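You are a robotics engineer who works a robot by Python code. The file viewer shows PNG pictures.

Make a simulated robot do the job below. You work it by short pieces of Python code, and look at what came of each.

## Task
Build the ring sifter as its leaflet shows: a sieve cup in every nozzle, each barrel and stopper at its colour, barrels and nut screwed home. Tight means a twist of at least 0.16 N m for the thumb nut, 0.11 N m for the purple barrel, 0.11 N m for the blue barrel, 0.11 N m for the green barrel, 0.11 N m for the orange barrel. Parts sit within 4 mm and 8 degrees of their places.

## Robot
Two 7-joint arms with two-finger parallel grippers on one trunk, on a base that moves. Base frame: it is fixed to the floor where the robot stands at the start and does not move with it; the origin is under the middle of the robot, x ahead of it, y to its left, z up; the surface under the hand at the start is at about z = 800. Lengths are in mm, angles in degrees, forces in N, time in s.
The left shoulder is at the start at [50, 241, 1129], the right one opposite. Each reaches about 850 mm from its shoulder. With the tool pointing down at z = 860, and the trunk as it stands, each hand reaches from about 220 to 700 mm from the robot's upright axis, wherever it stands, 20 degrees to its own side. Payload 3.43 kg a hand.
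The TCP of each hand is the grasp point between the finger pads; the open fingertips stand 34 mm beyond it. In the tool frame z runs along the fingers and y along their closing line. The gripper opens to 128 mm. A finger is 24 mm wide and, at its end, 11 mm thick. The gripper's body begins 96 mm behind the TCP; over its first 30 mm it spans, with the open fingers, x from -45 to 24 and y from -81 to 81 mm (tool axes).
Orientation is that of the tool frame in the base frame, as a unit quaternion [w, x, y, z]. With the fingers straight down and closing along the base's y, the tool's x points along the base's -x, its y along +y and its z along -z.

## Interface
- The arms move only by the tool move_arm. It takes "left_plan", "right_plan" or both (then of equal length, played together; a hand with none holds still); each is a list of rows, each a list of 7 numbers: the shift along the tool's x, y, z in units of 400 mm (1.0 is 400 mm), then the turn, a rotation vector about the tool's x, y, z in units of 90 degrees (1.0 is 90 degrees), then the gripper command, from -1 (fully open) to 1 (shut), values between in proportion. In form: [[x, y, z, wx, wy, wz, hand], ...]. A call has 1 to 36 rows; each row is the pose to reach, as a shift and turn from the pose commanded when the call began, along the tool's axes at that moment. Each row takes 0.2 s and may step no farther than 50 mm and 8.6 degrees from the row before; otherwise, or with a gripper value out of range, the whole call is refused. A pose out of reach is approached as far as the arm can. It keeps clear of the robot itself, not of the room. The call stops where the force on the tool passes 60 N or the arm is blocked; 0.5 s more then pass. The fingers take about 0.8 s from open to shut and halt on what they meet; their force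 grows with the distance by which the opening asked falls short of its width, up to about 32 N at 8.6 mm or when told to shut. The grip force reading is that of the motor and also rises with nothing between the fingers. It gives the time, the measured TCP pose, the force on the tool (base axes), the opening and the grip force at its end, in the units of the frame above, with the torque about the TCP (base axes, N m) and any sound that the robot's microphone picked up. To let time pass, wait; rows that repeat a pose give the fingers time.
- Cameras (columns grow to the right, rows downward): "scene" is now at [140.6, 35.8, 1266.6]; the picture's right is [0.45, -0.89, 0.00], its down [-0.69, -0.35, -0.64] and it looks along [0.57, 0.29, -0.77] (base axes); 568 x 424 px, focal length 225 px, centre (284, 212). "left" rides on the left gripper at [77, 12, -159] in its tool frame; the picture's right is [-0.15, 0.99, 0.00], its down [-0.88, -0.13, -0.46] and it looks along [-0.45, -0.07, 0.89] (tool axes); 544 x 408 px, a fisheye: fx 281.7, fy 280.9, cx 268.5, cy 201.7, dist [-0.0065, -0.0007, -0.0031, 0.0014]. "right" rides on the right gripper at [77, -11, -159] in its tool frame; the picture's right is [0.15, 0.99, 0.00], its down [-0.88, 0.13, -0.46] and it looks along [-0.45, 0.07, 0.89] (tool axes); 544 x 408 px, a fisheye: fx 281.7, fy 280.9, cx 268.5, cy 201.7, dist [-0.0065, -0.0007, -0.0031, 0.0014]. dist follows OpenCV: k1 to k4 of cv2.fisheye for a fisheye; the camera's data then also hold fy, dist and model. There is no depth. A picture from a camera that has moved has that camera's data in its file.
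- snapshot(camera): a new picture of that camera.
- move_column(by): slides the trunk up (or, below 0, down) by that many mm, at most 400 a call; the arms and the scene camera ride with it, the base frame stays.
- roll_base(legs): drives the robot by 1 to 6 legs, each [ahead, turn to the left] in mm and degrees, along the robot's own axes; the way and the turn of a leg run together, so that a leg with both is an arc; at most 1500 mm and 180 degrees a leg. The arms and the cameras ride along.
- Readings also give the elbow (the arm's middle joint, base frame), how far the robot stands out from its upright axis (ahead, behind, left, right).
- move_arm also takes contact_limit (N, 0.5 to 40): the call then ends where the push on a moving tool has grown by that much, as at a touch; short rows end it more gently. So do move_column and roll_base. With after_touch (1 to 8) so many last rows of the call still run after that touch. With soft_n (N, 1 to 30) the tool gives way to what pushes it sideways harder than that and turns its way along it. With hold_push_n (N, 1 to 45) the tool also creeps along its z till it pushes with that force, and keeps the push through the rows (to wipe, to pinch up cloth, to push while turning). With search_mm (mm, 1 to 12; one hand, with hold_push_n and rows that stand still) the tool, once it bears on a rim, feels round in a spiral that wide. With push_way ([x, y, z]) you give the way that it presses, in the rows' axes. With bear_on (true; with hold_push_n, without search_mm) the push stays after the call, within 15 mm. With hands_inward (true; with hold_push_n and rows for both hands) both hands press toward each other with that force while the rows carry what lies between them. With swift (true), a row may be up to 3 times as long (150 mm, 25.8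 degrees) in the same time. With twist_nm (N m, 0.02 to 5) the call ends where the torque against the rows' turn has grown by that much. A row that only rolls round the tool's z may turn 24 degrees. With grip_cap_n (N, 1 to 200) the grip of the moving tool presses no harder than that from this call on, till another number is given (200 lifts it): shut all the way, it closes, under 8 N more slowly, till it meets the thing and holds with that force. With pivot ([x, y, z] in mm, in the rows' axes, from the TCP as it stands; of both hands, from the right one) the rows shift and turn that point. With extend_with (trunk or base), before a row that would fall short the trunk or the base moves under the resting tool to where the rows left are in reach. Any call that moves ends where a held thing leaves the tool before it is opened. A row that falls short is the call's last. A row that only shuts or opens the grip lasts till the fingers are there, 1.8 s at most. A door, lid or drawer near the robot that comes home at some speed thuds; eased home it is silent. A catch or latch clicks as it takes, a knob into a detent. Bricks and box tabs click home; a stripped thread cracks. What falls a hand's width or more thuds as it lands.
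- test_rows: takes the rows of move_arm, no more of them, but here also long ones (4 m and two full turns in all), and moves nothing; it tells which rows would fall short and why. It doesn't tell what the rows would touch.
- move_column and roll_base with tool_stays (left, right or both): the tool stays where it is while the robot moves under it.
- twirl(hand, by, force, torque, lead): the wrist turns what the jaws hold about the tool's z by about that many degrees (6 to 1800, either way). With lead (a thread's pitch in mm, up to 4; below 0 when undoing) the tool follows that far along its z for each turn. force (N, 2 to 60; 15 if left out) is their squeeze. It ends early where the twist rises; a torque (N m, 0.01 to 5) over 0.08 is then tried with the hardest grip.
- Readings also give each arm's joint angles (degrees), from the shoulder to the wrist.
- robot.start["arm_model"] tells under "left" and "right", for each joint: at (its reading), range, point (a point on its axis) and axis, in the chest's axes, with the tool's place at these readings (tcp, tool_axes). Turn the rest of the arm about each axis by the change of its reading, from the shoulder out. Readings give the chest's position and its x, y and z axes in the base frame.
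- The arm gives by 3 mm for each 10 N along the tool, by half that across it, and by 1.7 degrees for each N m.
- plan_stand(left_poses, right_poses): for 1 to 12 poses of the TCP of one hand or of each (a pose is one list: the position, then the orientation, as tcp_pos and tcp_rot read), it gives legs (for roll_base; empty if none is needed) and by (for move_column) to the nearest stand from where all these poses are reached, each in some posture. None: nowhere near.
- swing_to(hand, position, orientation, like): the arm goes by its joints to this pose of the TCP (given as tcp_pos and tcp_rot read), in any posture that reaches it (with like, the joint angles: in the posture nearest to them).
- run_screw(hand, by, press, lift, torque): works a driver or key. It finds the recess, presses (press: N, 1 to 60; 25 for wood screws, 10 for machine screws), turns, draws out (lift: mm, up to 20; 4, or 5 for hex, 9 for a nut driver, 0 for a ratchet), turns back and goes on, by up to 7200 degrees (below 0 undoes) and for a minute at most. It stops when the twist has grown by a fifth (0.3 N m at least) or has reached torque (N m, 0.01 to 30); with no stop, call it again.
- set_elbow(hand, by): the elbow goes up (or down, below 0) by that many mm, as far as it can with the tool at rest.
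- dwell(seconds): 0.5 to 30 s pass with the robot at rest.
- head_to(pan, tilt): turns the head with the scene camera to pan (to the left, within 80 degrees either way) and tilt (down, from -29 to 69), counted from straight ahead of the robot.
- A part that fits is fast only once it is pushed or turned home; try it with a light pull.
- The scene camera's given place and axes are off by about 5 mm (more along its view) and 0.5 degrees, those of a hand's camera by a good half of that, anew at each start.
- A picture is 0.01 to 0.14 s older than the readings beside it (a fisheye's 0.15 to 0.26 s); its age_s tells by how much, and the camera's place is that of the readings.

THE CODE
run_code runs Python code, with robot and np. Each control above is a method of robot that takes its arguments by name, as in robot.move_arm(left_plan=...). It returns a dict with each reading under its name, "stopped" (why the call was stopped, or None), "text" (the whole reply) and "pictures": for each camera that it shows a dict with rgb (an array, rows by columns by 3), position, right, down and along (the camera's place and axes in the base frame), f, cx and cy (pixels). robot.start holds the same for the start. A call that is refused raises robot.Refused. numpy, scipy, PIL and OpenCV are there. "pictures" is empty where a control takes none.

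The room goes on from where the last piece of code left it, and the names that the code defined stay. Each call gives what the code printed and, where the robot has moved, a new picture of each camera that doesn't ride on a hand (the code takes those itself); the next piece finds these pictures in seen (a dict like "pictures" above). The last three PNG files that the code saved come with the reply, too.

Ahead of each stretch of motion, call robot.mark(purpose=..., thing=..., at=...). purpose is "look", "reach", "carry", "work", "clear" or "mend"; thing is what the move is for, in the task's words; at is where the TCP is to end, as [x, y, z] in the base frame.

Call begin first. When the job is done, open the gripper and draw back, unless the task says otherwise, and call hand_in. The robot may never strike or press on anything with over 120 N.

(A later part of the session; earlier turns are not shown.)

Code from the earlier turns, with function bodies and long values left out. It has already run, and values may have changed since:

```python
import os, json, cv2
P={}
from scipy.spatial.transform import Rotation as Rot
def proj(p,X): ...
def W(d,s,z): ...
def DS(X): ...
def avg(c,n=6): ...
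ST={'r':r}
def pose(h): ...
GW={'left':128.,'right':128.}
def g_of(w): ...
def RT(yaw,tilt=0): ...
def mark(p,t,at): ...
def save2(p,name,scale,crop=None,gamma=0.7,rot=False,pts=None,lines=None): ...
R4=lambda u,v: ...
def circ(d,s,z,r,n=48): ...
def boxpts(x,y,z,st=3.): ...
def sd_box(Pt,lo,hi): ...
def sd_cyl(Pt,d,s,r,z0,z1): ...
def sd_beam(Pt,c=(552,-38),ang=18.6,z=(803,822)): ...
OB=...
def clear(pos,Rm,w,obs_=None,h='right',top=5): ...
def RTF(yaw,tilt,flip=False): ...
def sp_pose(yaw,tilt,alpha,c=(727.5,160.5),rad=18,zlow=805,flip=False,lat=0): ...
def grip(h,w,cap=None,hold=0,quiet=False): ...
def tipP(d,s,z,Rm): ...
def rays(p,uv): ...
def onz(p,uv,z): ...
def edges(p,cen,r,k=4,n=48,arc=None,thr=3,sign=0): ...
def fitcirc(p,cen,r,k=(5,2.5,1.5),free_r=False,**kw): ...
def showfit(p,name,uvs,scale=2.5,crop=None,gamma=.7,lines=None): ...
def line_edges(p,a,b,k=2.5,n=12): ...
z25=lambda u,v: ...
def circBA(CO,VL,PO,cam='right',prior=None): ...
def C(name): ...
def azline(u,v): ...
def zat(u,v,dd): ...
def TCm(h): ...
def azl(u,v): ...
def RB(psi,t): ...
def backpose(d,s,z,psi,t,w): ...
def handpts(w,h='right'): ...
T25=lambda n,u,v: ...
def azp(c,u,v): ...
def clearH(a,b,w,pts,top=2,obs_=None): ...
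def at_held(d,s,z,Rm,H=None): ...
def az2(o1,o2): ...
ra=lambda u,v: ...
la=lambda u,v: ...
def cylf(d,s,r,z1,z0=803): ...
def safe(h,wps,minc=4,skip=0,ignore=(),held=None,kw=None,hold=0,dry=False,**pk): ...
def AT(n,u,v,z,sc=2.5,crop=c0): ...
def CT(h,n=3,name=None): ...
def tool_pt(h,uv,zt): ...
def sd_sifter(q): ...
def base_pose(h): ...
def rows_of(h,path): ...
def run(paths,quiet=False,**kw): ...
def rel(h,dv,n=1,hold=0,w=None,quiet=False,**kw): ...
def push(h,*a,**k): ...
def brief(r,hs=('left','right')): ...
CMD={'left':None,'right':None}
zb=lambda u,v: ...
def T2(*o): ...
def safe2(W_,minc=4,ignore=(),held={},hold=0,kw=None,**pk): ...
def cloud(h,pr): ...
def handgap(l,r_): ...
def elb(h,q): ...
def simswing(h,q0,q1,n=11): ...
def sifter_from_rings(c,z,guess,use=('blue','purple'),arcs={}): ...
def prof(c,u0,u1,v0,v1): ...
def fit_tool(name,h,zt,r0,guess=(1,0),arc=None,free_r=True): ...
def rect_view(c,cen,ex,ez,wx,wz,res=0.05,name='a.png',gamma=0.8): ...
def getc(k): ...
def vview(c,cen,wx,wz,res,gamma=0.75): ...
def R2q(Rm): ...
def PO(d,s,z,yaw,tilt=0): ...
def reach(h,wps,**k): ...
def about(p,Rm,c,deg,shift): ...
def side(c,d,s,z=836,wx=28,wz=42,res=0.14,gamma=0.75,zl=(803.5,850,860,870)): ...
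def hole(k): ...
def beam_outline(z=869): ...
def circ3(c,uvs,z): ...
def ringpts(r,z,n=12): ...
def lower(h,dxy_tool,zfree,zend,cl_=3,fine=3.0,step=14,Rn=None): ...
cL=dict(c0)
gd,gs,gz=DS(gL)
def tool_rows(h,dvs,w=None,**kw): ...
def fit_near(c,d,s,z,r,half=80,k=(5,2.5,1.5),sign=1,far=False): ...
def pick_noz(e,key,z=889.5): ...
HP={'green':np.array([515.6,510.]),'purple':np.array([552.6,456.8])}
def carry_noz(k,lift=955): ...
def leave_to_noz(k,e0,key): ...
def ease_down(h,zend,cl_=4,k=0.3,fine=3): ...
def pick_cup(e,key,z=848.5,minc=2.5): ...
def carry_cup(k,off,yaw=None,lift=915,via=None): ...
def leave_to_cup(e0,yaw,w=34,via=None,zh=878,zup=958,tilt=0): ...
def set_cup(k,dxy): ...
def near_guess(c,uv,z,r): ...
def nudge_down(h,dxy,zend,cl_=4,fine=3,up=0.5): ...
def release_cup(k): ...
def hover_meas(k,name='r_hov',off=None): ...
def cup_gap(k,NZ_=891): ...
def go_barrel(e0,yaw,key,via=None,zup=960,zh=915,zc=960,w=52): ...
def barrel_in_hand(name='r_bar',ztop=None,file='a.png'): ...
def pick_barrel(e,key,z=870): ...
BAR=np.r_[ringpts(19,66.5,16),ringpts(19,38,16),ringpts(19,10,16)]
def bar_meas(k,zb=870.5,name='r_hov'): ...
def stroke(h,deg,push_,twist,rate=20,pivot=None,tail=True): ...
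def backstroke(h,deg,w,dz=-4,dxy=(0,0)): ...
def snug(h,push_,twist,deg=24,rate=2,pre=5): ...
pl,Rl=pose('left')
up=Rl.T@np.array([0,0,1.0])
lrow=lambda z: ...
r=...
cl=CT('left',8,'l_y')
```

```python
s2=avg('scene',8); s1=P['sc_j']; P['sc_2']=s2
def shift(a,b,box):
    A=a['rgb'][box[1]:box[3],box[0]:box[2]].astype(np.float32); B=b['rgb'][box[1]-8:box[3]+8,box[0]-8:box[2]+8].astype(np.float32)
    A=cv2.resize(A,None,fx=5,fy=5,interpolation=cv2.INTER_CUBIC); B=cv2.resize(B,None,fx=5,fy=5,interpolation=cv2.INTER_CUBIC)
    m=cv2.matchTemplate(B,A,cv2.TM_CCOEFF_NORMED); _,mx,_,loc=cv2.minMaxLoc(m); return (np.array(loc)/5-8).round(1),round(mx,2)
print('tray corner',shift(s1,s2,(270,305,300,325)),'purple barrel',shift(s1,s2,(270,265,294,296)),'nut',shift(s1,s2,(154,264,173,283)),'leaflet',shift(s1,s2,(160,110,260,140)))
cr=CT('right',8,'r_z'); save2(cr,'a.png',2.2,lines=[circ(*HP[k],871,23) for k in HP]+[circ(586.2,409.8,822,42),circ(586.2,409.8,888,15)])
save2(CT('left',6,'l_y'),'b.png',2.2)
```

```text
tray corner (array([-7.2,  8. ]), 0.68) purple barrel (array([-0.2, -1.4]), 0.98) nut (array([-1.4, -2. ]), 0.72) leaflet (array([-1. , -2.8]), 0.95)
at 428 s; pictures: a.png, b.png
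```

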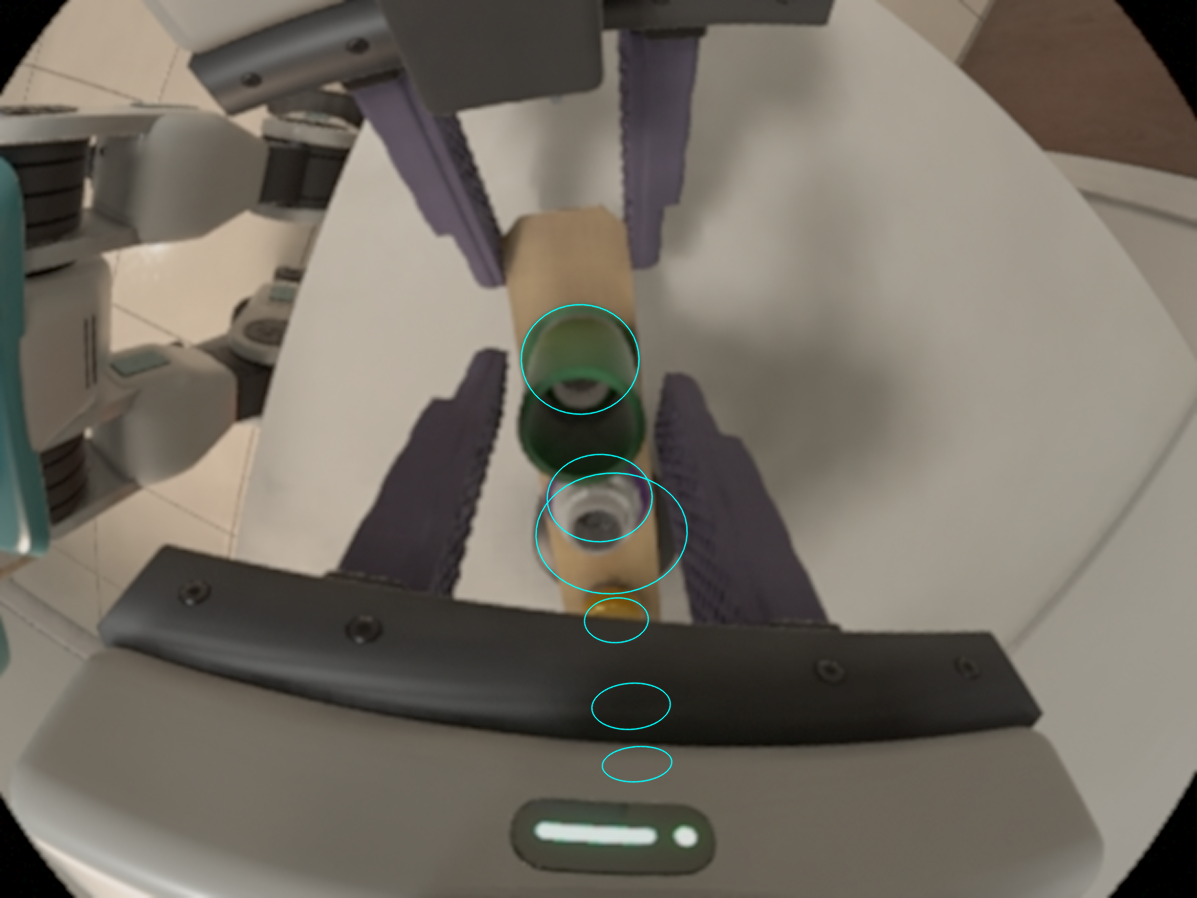

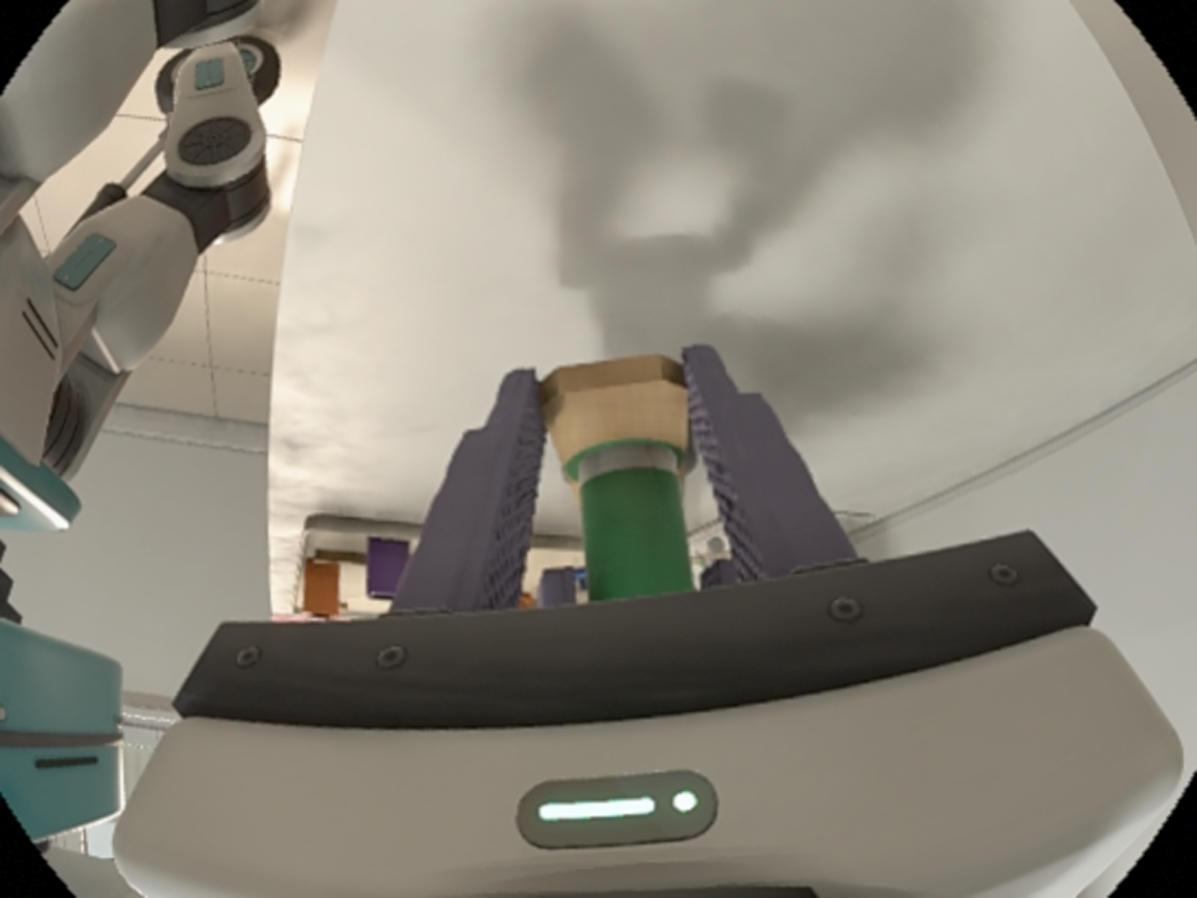

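```python
def set_bar_ob(k,top=938):
    d_,s_=HP[k]; OB['n'+k[0]]=cylf(d_,s_,19.3,top,826)
set_bar_ob('green')
def go_barrel(e0,yaw,key,zup=990,zh=915,zc=975,w=52,mid=None):
    p=DS(pose('right')[0]); e0=np.array(e0,float); u=(p[:2]-e0)/np.linalg.norm(p[:2]-e0); R0=pose('right')[1]
    y0=np.degrees(np.arctan2(-R0[0,1],R0[1,1]))-13.3
    while y0>yaw: y0-=360
    while y0<yaw-300: y0+=360
    OB[key]=cylf(*e0,19.3,860); Y=lambda f:RT(y0+(yaw-y0)*f)
    m=W(*((p[:2]+e0)/2),zup) if mid is None else mid
    rw=[(W(p[0],p[1],zup),Y(0.1),w),(m,Y(0.48),w),(W(*(e0+u*14),zc-8),Y(0.86),w),(W(*e0,zh),Y(1),w)]
    mark('reach',{'g':'green','p':'purple','o':'orange','b':'blue'}[key[0]]+' barrel',W(*e0,870))
    r=safe('right',rw,minc=3,skip=1,hold=2,step=42,rstep=8.2,rad=24)
    c=CT('right',6,'r_w'); best=None
    for dd in ((0,0),(3,0),(-3,0),(0,3),(0,-3)):
        try: f2=fit_near(c,*(e0+dd),859.5,15.7,half=80,k=(4,2,1.5)); f3=fit_near(c,*f2[0],19,half=70,k=(2.5,1.5),sign=0,far=True)
        except Exception: continue
        sc_=f2[1][0]+f3[1][0]-8*np.linalg.norm(f2[0]-f3[0])
        if best is None or sc_>best[0]: best=(sc_,f2,f3)
    _,f2,f3=best; print(f2,f3); e=(f2[0]+f3[0])/2
    uv=proj(c,[W(*e)])[0].round().astype(int)
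    save2(c,'c.png',7,crop=(uv[0]-60,uv[1]-70,uv[0]+60,uv[1]+50),gamma=0.7,lines=[circ(*e,19),circ(*e,15.7)])
    return e
e=go_barrel((484,177),72,'pbar')
```

```text
clear (6.3, 'fR', 'ng', 1) rows 19 
right DS [481.4 176.4 915.3] yaw 71.6 tilt 0.2 F [-0.1  0.2  1. ] [0.12, 0.08, -0.02] T [0.0, 0.01, 0.02] w 52.2 ff 0.1 q [77.8, 50.5, -84.3, 130.6, 81.9, -92.2, 18.1]
  t 432.5 stopped:  []
(array([483.9, 179.8, 859.5]), (28, 29, 0.38)) (array([483.8, 179.8, 859.5]), (28, 28, 0.11))
at 433 s; pictures: scene, c.png
```

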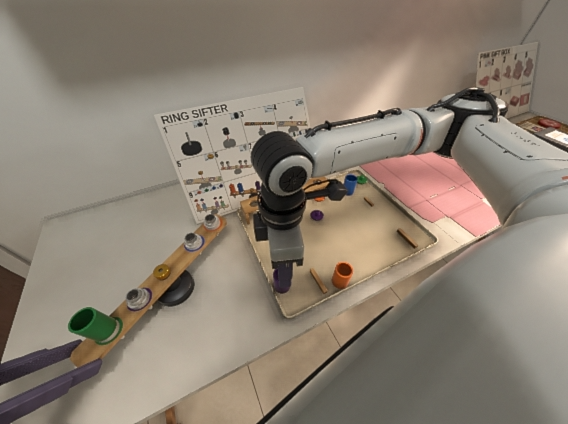

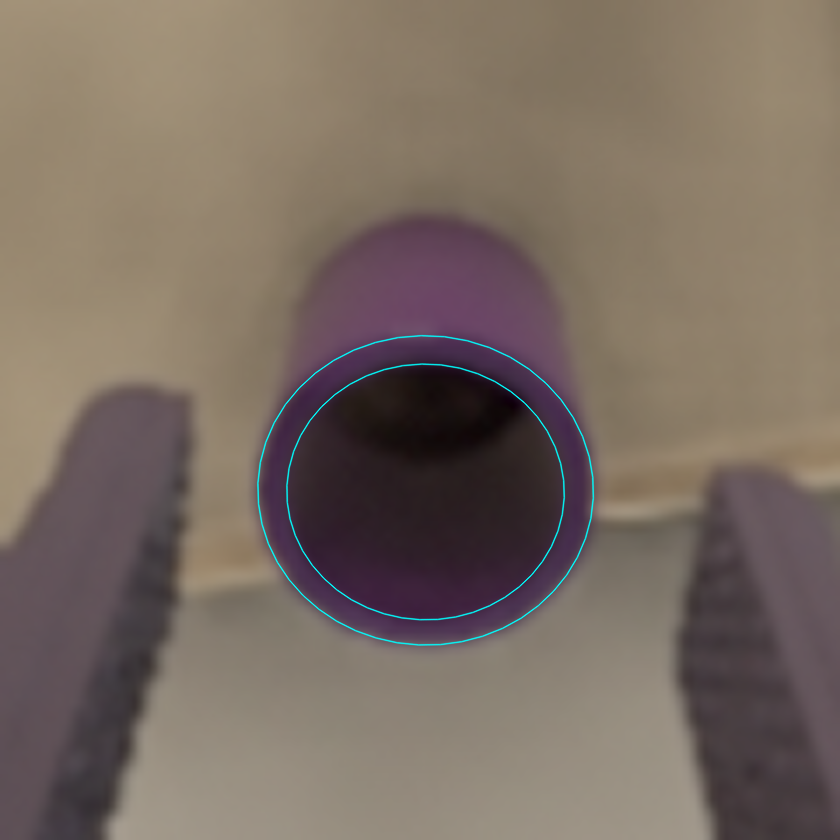

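```python
ob,of=pick_barrel(e,'pbar')
def carry_barrel(k,yaw,lift=955,zc=992,via=None,zh=968,u0=None):
    p=DS(pose('right')[0]); g=HP[k]; R0=pose('right')[1]; y0=np.degrees(np.arctan2(-R0[0,1],R0[1,1]))-13.3
    while y0>yaw: y0-=360
    while y0<yaw-300: y0+=360
    Y=lambda f:RT(y0+(yaw-y0)*f); u=(g-p[:2])/np.linalg.norm(g-p[:2])
    m=W(*(p[:2]+u*0.3*np.linalg.norm(g-p[:2])),zc) if via is None else via
    l0=W(p[0],p[1],lift) if u0 is None else u0
    rw=[(l0,Y(0.08),0),(m,Y(0.4),0),(W(*(g-u*16),zc-2),Y(0.95),0),(W(*g,zh),Y(1),0)]
    mark('carry',k+' barrel',W(*g,953))
    r=safe('right',rw,held=BAR,minc=-0.5,hold=2,step=42,rstep=8.2,rad=30)
    return bar_meas(k)
offH=carry_barrel('purple',213)
```

```text
clear (7.1, 'fR', 'pbar', 2) rows 5 
right DS [486.2 179.3 869.4] yaw 71.4 tilt 0.3 F [ 1.  -0.3 -0.2]  T [0.0, 0.03, 0.0] w 52.2 ff 0.0 q [72.4, 49.5, -88.0, 127.7, 74.3, -88.0, 16.8]
  t 433.8 stopped:  []
right DS [486.1 179.4 869.5] yaw 71.4 tilt 0.3 F [ 0.7 -0.6 -0.5] [0.15, -0.17, 0.08] T [0.01, 0.01, 0.0] w 37.2 ff 31.4 q [72.4, 49.6, -88.0, 127.7, 74.3, -88.0, 16.8]
  t 435.0 stopped:  []
top near/far [ 0.95  0.06 10.  ] (20, 23, 0.24) [ 0.76  0.12 10.  ] (28, 28, 0.13)
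foot [ 0.32  0.11 66.  ] (22, 22, 0.09)
clear (3.7, 'held', 'rimL', 0) rows 20 
right DS [551.6 457.7 967.3] yaw -146.9 tilt 0.1 F [-0.1  0.1 -0.5] [-0.25, 0.43, -0.25] T [-0.01, -0.02, -0.04] w 37.2 ff 31.6 q [88.0, -4.3, -83.6, 72.3, 86.0, -95.5, -126.6]
  t 439.6 stopped:  []
ring [552.3 457.5 870.5] (21, 21, 0.15) [ 0.3   0.41 96.8 ]
collar foot (25, 25, 0.26) [-0.41 -0.25 96.8 ]
at 440 s; pictures: scene, a.png, b.png
```

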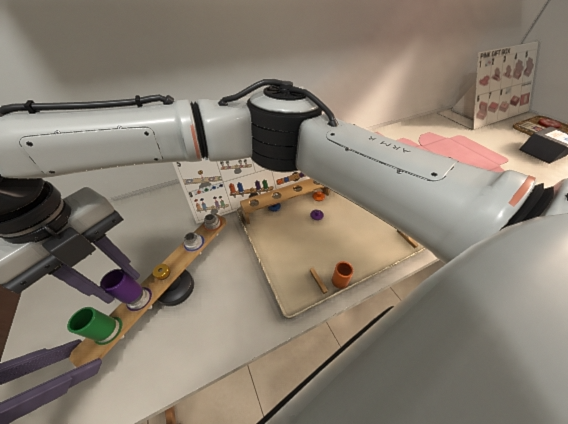

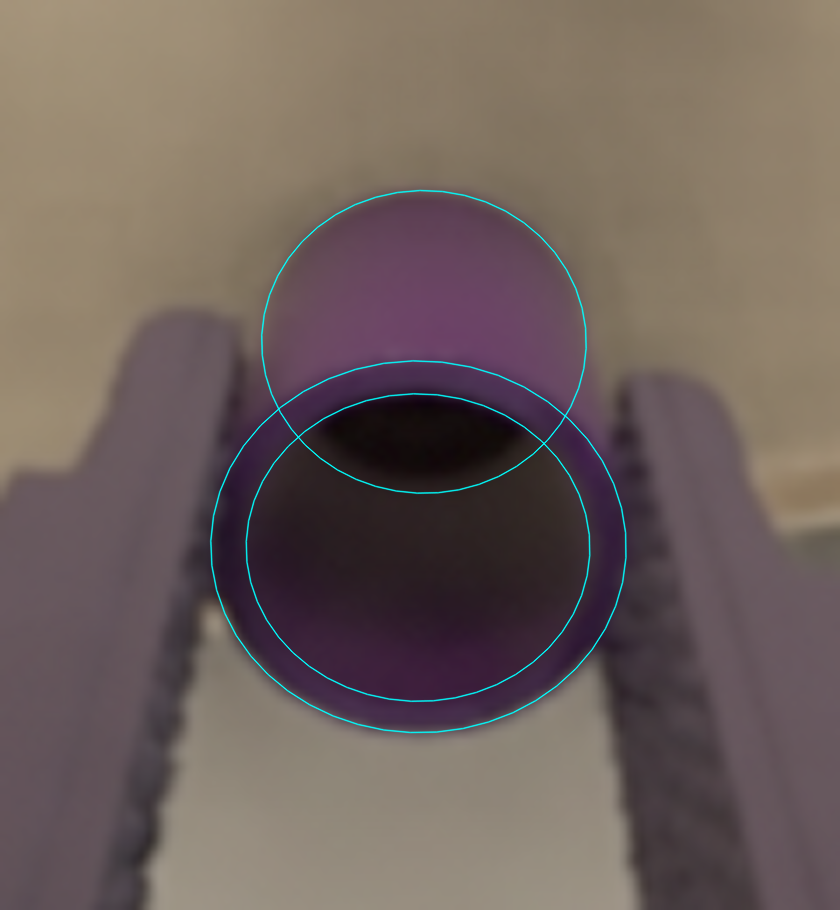

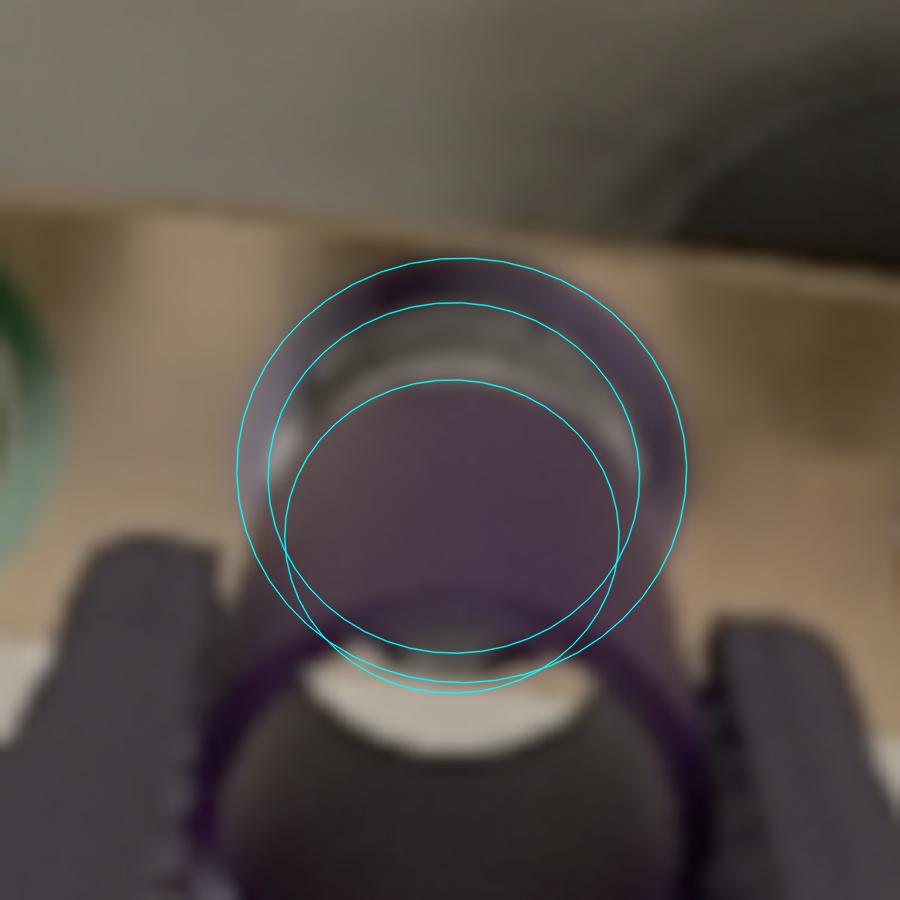

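```python
r=nudge_down('right',[0.6,-0.1],944,cl_=3,fine=4,up=-2)
def foot_gap(k,name='r_y',file='b.png'):
    """height of the barrel's foot over the beam, from the near edges of foot and ring (independent of the pose reading)"""
    c=CT('right',8,name); save2(c,file,9,crop=(215,100,315,200),gamma=0.7)
    im=c['rgb'].astype(float)[125:152,262:268].mean(1); print(np.c_[np.arange(125,152),im.round()].astype(int).T)
foot_gap('purple')
```

```text
right DS [552.  457.5 950.2] yaw -147.0 tilt 0.1 F [ 0.3 -0.6  0.5]  T [-0.01, -0.05, 0.04] w 37.2 ff 31.7 q [86.2, -4.3, -85.3, 72.1, 84.7, -93.5, -126.8]
  t 441.5 stopped: stopped in row 7 (right hand): the force on the tool changed by as much as was asked; the commanded pose now l []
[[125 126 127 128 129 130 131 132 133 134 135 136 137 138 139 140 141 142 143 144 145 146 147 148 149 150 151]
 [ 68  68  68  69  74  81  86  74  51  27  13  10  22  47  67  68  54  43  42  43  44  44  44  44  45  45  45]
 [ 62  62  61  61  63  67  69  58  38  18   6   4  18  43  63  63  47  34  30  29  30  30  30  31  31  31  31]
 [ 52  52  51  50  49  49  50  41  26  13   7   7  18  39  56  57  46  39  40  43  44  45  45  45  45  45  45]]
at 442 s; pictures: scene, b.png
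```

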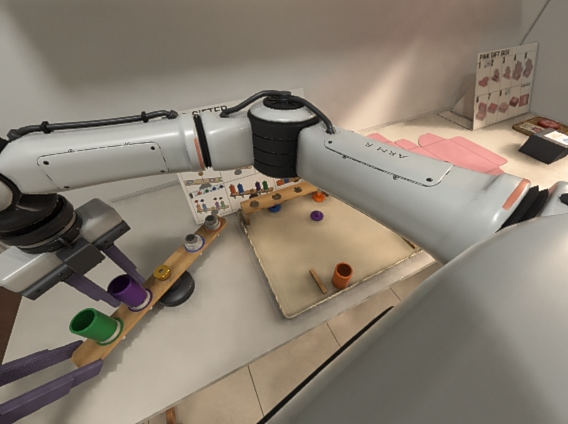

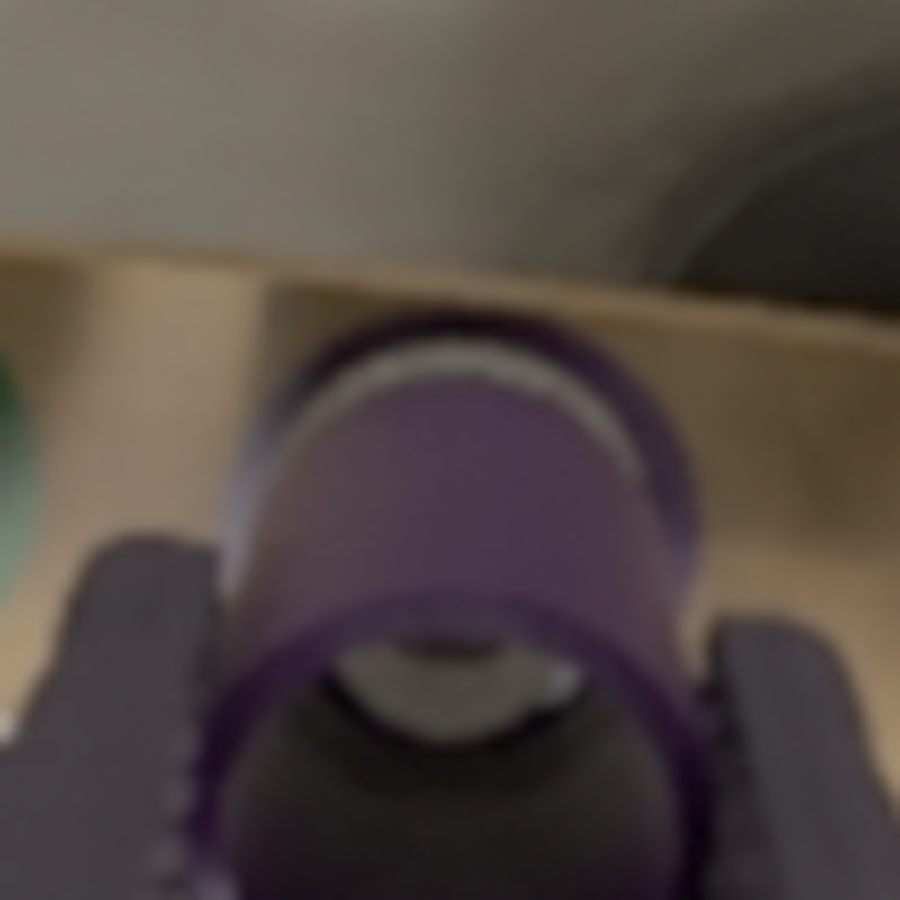

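```python
mark('work','purple barrel',pose('right')[0]-[0,0,4])
r=stroke('right',288,10,0.16,pivot=[0.6,0,0])
assert not r['stopped']
r=backstroke('right',288,47,dz=-5.5,dxy=(0.6,0))
ob,of=barrel_in_hand('r_b2',ztop=10.0)
```

```text
left DS [477.3 562.  886.2] yaw -54.7 tilt 39.0 F [0.6 0.4 0.7]  T [0.07, -0.04, 0.05] w 47.2 ff 31.8 q [3.2, 53.0, -9.9, 123.8, 76.0, -71.8, -32.0]
right DS [551.8 456.8 947.3] yaw -74.5 tilt 0.3 F [ 0.3 -1.7  8.6]  T [-0.22, -0.11, 0.04] w 37.2 ff 31.6 q [68.4, -9.8, -61.5, 71.6, 57.1, -111.3, 154.1]
  t 445.7 stopped:  []
rolled 281 rows 19
None
right DS [550.7 458.5 948.2] yaw -146.8 tilt 0.3 F [-0.2 -1.3 -0.1]  T [-0.01, 0.0, 0.02] w 47.3 ff 0.0 q [85.5, -4.9, -84.5, 71.3, 83.7, -94.2, -127.2]
  t 450.4 stopped:  []
top near/far [ 0.64  0.31 10.  ] (21, 21, 0.36) [ 0.36  0.37 10.  ] (27, 27, 0.09)
foot [ 2.65  0.46 66.01] (22, 22, 0.25)
at 450 s; pictures: scene, a.png
```

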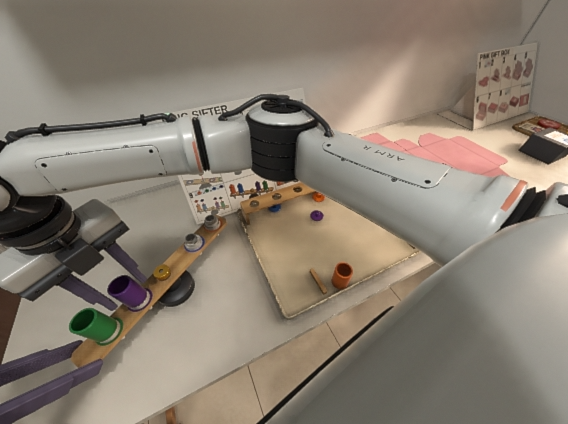

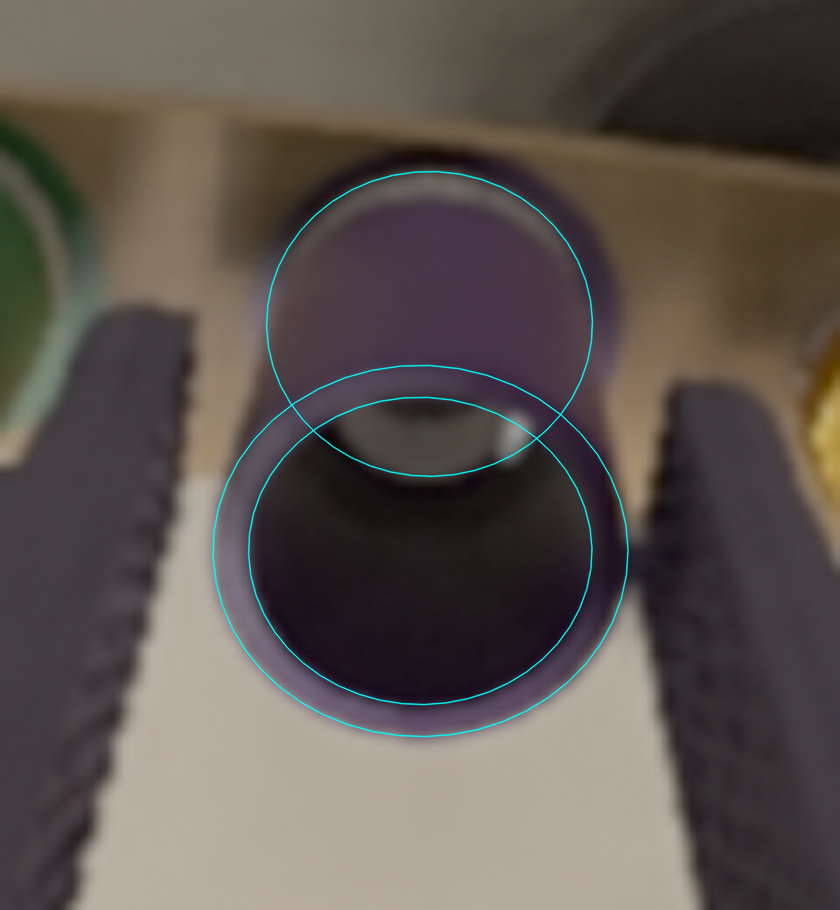

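```python
r=robot.move_arm(right_plan=[[0.3/400,0.3/400,0,0,0,0,g_of(42)],[0.3/400,0.3/400,0,0,0,0,1]]); ST['r']=r; GW['right']=0
def turn(h,angs,push_,twist,hold=2):
    a=list(angs)+[angs[-1]]*hold
    rows=[[0,0,0,0,0,float(v)/90,g_of(GW[h])] for v in a]
    r=robot.move_arm(**{h+'_plan':rows},hold_push_n=push_,twist_nm=twist); ST['r']=r; CMD[h]=None; brief(r)
    print('rows',len(rows),r['stopped']); return r
r=turn('right',[0,0,6,18,36,56,76,96,116,134,150,162,172,180,187,193,198,202],24,0.2)
```

```text
left DS [478.  561.6 885.7] yaw -54.6 tilt 39.3 F [1.9 0.7 0.3] [1.61, 2.03, 0.08] T [-0.09, 0.11, 0.1] w 47.2 ff 31.6 q [3.3, 52.9, -10.0, 123.6, 76.2, -72.0, -31.8]
right DS [552.  458.7 946.1] yaw 11.4 tilt 0.9 F [-3.1 -4.  23.7] [-1.26, -5.16, 23.75] T [-0.36, -0.33, 0.01] w 37.9 ff 31.5 q [73.9, -7.9, -69.4, 70.9, 66.0, -105.8, 71.2]
  t 456.4 stopped:  []
rows 20 None
at 456 s; pictures: scene
```

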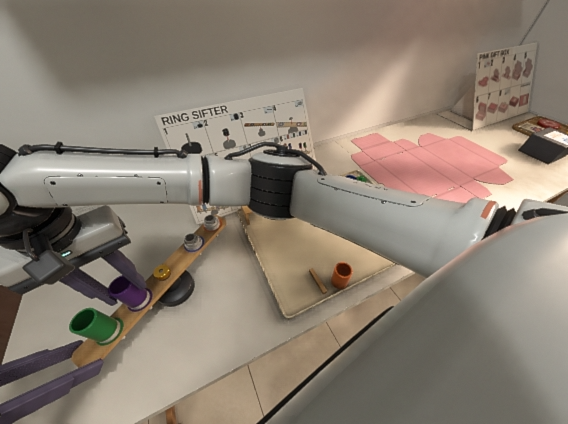

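```python
R0=pose('right')[1]
r=turn('right',list(np.arange(4,73,4)),24,0.12,hold=1)
print(np.degrees(Rot.from_matrix(R0.T@pose('right')[1]).as_rotvec()).round(1))
```

```text
left DS [479.7 561.8 885.4] yaw -54.9 tilt 39.2 F [-1.1 -0.3  0.3]  T [-0.02, 0.0, -0.05] w 47.2 ff 32.1 q [3.5, 52.9, -10.0, 123.5, 76.5, -72.0, -32.4]
right DS [552.2 459.1 945.6] yaw -26.5 tilt 1.1 F [-0.5 -1.2  0.4]  T [-0.1, 0.01, -0.01] w 37.9 ff 31.6 q [70.6, -9.5, -64.7, 70.7, 60.4, -109.4, 107.5]
  t 459.3 stopped: stopped in row 11 (right hand): the torque grew by the amount asked; the commanded pose is now the measured on []
rows 19 stopped in row 11 (right hand): the torque grew by the amount asked; the commanded pose is now the measured one
[ 0.5  0.1 37.9]
at 459 s; pictures: scene
```

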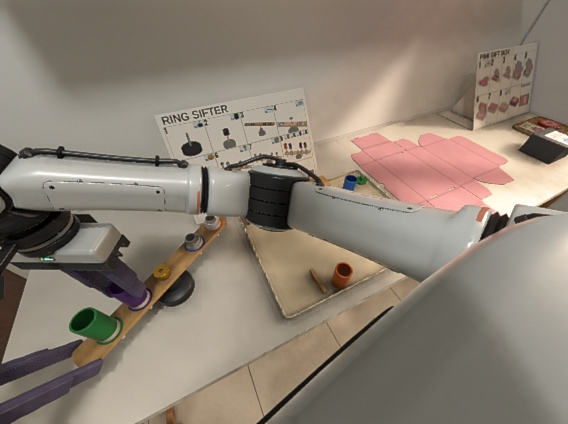

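```python
r=snug('right',28,0.18,deg=44,rate=2,pre=7)
```

```text
left DS [479.9 561.8 884.9] yaw -55.1 tilt 39.2 F [-0.9  1.2  0.5]  T [0.02, 0.03, -0.16] w 47.2 ff 31.8 q [3.6, 52.9, -10.2, 123.4, 76.4, -72.0, -32.4]
right DS [552.4 459.2 945.4] yaw -32.4 tilt 1.3 F [-0.5 -1.4  2.8]  T [-0.07, 0.01, 0.01] w 37.9 ff 31.4 q [70.0, -10.0, -63.9, 70.6, 58.9, -110.2, 113.0]
  t 462.6 stopped: stopped in row 11 (right hand): the torque grew by the amount asked; the commanded pose is now the measured on []
turned [-0.1 -0.3  5.9] rows 30
stopped in row 11 (right hand): the torque grew by the amount asked; the commanded pose is now the measured one
at 463 s; pictures: scene
```

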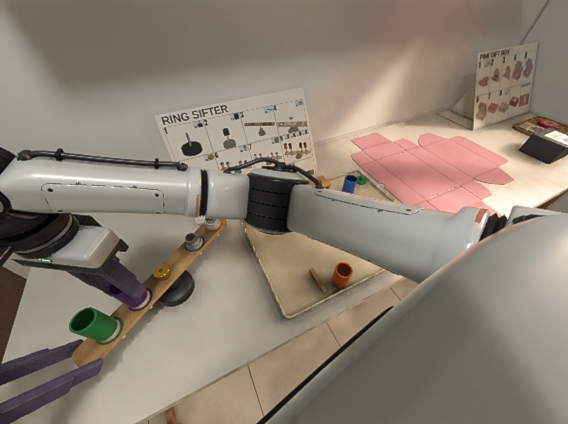

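```python
def release_barrel(k,dzl):
    mark('clear',k+' barrel',pose('right')[0]+[0,0,45])
    pl,Rl=pose('left'); up=Rl.T@np.array([0,0,1.0]); lrow=lambda z:[float(x*z/400) for x in up]+[0,0,0,1]
    r=robot.move_arm(right_plan=[[0,0,0,0,0,0,g_of(50)],[0,0,-8/400,0,0,0,g_of(50)]],left_plan=[lrow(0),lrow(dzl)])
    ST['r']=r; GW['right']=50; CMD['right']=CMD['left']=None; brief(r); set_bar_ob(k)
release_barrel('purple',3.0)
for yaw in (40,70,100):
  for zh in (960,915,900):
    print(yaw,zh,reach('right',[(W(540,330,990),RT(10),52),(W(470,90,965),RT(yaw),52),(W(435,49,zh),RT(yaw),52),(W(435,49,870),RT(yaw),52)]))
```

```text
left DS [478.7 562.6 886.2] yaw -54.8 tilt 38.7 F [ 0.1 -0.2 -0.2]  T [0.22, 0.25, -0.04] w 47.2 ff 31.6 q [4.0, 53.0, -10.5, 123.8, 75.9, -72.5, -31.5]
right DS [554.1 459.3 952.5] yaw -32.4 tilt 1.4 F [-1.5 -0.3 -0.3]  T [0.02, 0.01, 0.01] w 49.8 ff 0.0 q [71.7, -9.8, -64.9, 70.4, 61.0, -109.7, 113.6]
  t 463.7 stopped:  []
40 960 far
40 915 far
40 900 ok
70 960 far
70 915 far
70 900 ok
100 960 far
100 915 far
100 900 far
at 464 s; pictures: scene
```

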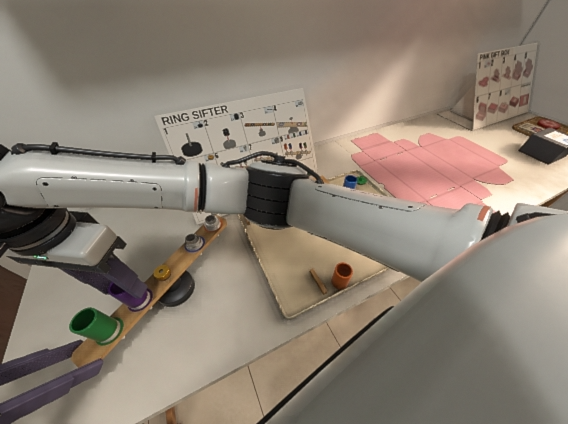

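```python
OB['obar']=cylf(435,49,19.3,860); p=DS(pose('right')[0]); Rn=RT(15)
hv=W(435,49,906)-Rn[:,0]*20
rw=[(W(p[0],p[1],992),RT(-28),52),(W(520,250,985),RT(-5),52),(W(470,75,950),RT(13),52),(hv,Rn,52)]
print(reach('right',rw+[(W(435,49,870),Rn,52),(W(440,50,885),Rn,52),(W(480,55,910),Rn,52)]))
mark('reach','orange barrel',W(435,49,870))
r=safe('right',rw,minc=3,skip=1,hold=2,step=42,rstep=8.2,rad=24)
def find_barrel(e0):
    e0=np.array(e0,float); c=CT('right',6,'r_w'); best=None
    for dd in ((0,0),(3,0),(-3,0),(0,3),(0,-3)):
        try: f2=fit_near(c,*(e0+dd),859.5,15.7,half=80,k=(4,2,1.5)); f3=fit_near(c,*f2[0],19,half=70,k=(2.5,1.5),sign=0,far=True)
        except Exception: continue
        sc_=f2[1][0]+f3[1][0]-8*np.linalg.norm(f2[0]-f3[0])
        if best is None or sc_>best[0]: best=(sc_,f2,f3)
    _,f2,f3=best; print(f2,f3); e=(f2[0]+f3[0])/2
    uv=proj(c,[W(*e)])[0].round().astype(int)
    save2(c,'c.png',7,crop=(uv[0]-60,uv[1]-70,uv[0]+60,uv[1]+50),gamma=0.7,lines=[circ(*e,19),circ(*e,15.7)])
    return e
e=find_barrel((435,49))
```

```text
ok
clear (14.6, 'fL', 'obar', 13) rows 14 
right DS [453.5  55.7 903.4] yaw 14.9 tilt 0.2 F [-0.9  0.3 -0.1] [0.43, -0.49, 0.03] T [0.01, 0.01, -0.02] w 52.1 ff 0.0 q [66.3, 80.0, -77.2, 141.3, 79.2, -86.4, 56.4]
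  t 467.0 stopped:  []
(array([436.5,  49.8, 859.5]), (32, 32, 0.16)) (array([436.4,  49.8, 859.5]), (28, 28, 0.17))
at 467 s; pictures: scene, c.png
```

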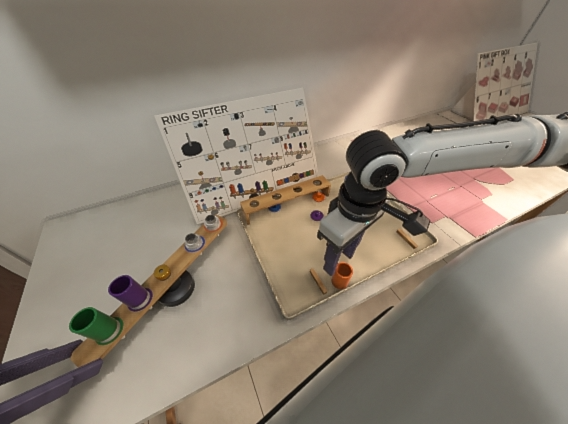

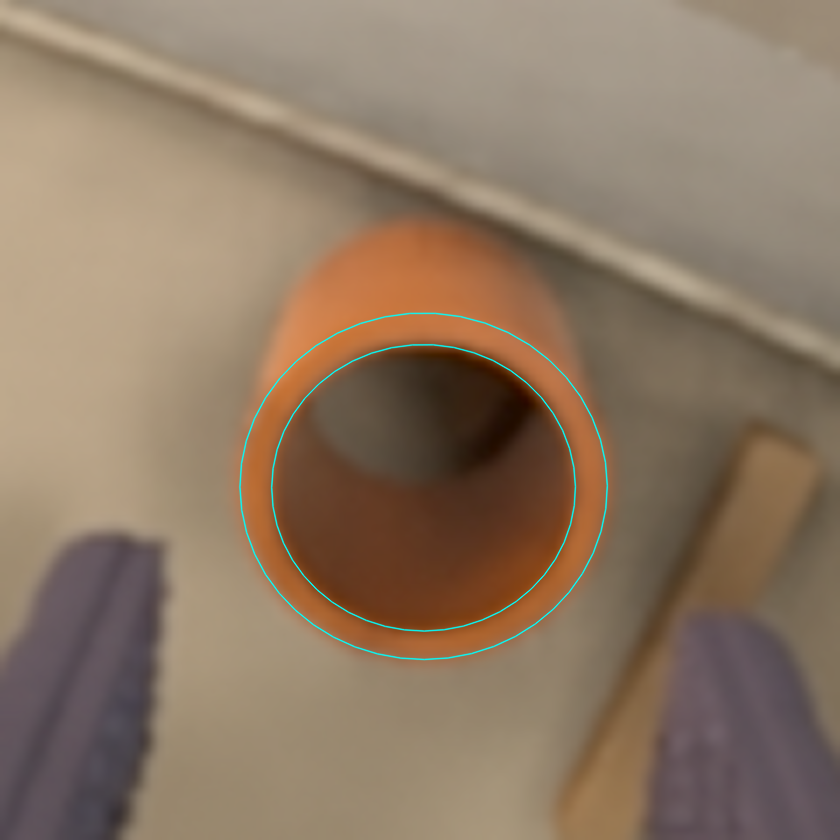

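```python
p,Rm=pose('right'); t=W(e[0],e[1],870)+Rm[:,0]*0.6; CMD['right']=None; OB['obar']=cylf(e[0],e[1],19.3,860)
mid=t-Rm[:,0]*11; mid[2]=893
r=safe('right',[(mid,Rm,None),(t,Rm,None)],minc=3,step=14,hold=1)
r=grip('right',0,cap=200,hold=1); del OB['obar']
assert 35<r['right_gripper_width']<39
ob,of=barrel_in_hand(ztop=pose('right')[0][2]-859.5)
```

```text
clear (6.9, 'fR', 'obar', 1) rows 5 
right DS [434.7  48.  872.2] yaw 14.9 tilt 0.2 F [ 0.7 -0.8  0.8]  T [0.0, 0.01, -0.02] w 52.1 ff 0.0 q [60.9, 82.3, -81.0, 143.0, 71.7, -81.1, 57.1]
  t 468.4 stopped:  []
right DS [435.   47.9 872.1] yaw 14.9 tilt 0.2 F [ 0.2  0.1 -0.3] [-0.07, 0.18, 0.14] T [0.02, -0.05, -0.02] w 36.8 ff 32.1 q [60.9, 82.3, -80.9, 143.0, 71.7, -81.2, 57.1]
  t 469.6 stopped:  []
top near/far [-0.    0.06 12.6 ] (31, 31, 0.19) [ 0.31  0.04 12.6 ] (28, 28, 0.23)
foot [ 0.99  1.45 68.6 ] (13, 15, 0.39)
at 470 s; pictures: scene, a.png
```

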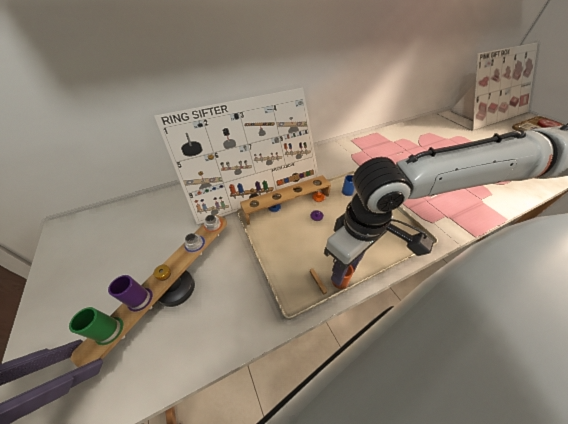

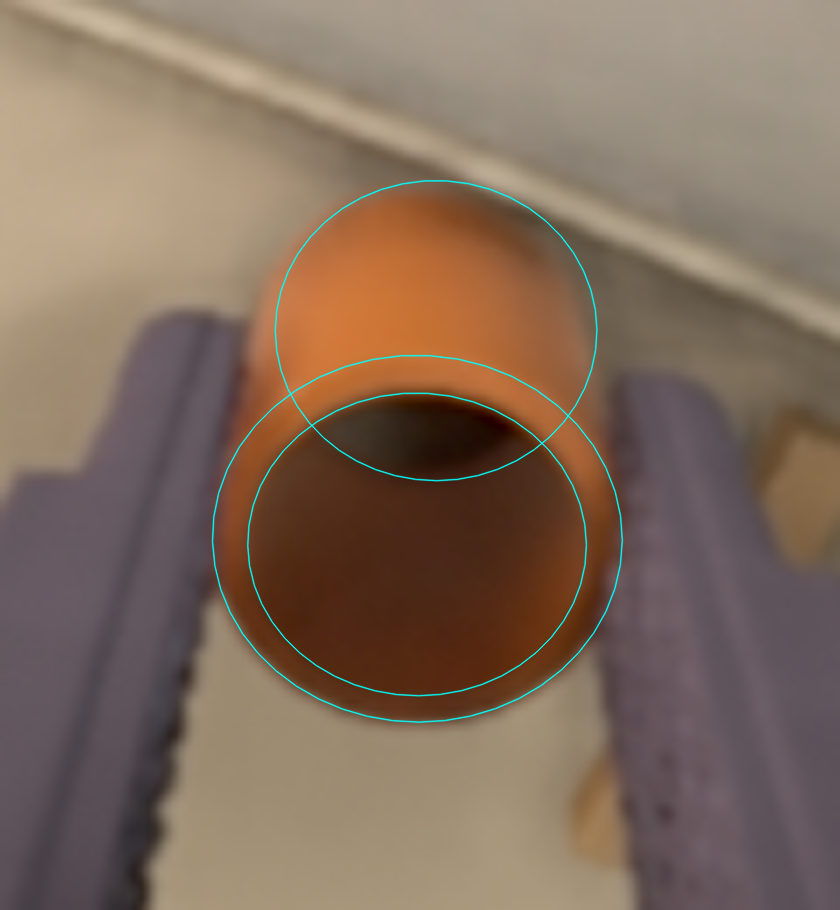

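```python
BAR=np.r_[ringpts(19,68.5,16),ringpts(19,38,16),ringpts(19,12,16)]
g=HP['orange']; Y=lambda f:RT(15+(190-15)*f)
rw=[(W(446,49,892),Y(0.03),0),(W(490,66,940),Y(0.2),0),(W(575,160,985),Y(0.55),0),(W(g[0]-10,g[1]-12,988),Y(0.95),0),(W(*g,971),Y(1),0)]
mark('carry','orange barrel',W(*g,956))
r=safe('right',rw,held=BAR,minc=-0.5,hold=2,step=42,rstep=8.3,rad=30)
offH=bar_meas('orange',zb=872.5)
```

```text
clear (5.2, 'held', 'rimN', 0) rows 23 
right DS [674.9 281.4 970.6] yaw -170.0 tilt 0.3 F [-0.7 -0.2  0.4] [-0.47, 0.27, -0.44] T [-0.07, 0.0, -0.01] w 36.8 ff 32.3 q [86.3, 21.0, -80.3, 74.8, 84.5, -97.3, -126.7]
  t 474.7 stopped:  []
ring [673.9 281.6 872.5] (17, 19, 0.32) [-0.53 -0.5  98.1 ]
collar foot (19, 19, 0.36) [-0.45 -1.1  98.1 ]
at 475 s; pictures: scene, b.png
```

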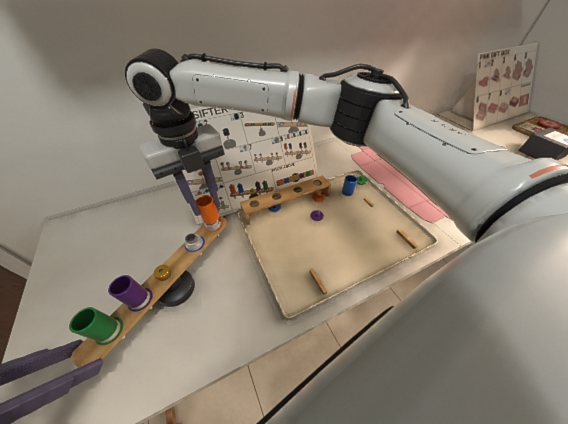

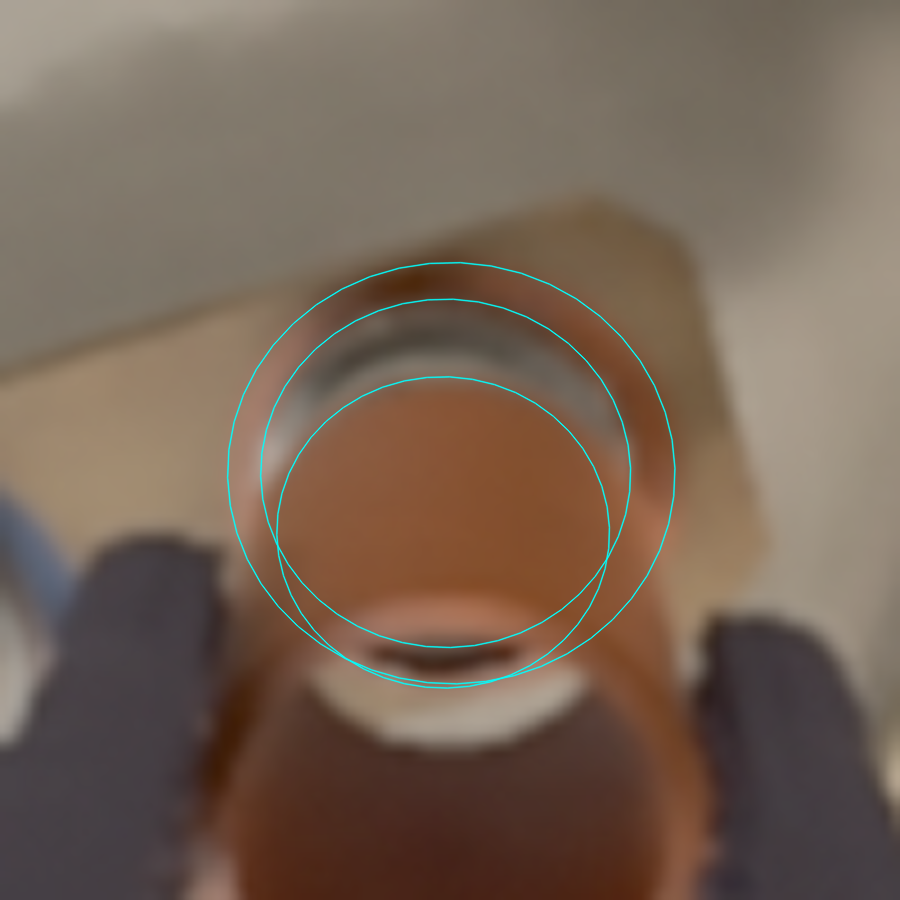

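```python
r=nudge_down('right',[0.3,-0.9],946,cl_=3,fine=4,up=-2)
foot_gap('orange')
```

```text
right DS [675.7 281.4 959.7] yaw -170.2 tilt 0.3 F [-0.7 -0.3  1.3]  T [-0.02, 0.01, -0.06] w 36.8 ff 31.9 q [85.1, 20.9, -80.6, 74.8, 83.6, -96.3, -126.6]
  t 476.5 stopped: stopped in row 6 (right hand): the force on the tool changed by as much as was asked; the commanded pose now l []
[[125 126 127 128 129 130 131 132 133 134 135 136 137 138 139 140 141 142 143 144 145 146 147 148 149 150 151]
 [ 90  90  88  83  77  68  56  48  44  43  44  47  48  45  42  41  54  78  95 101 102 102 102 102 102 101 101]
 [ 81  80  77  70  62  52  38  28  23  22  24  30  34  35  32  30  33  44  51  52  51  50  51  51  51  51  51]
 [ 68  67  63  55  46  36  24  16  12  12  15  21  26  27  25  22  22  28  29  27  25  25  25  26  26  26  25]]
at 477 s; pictures: scene, b.png
```

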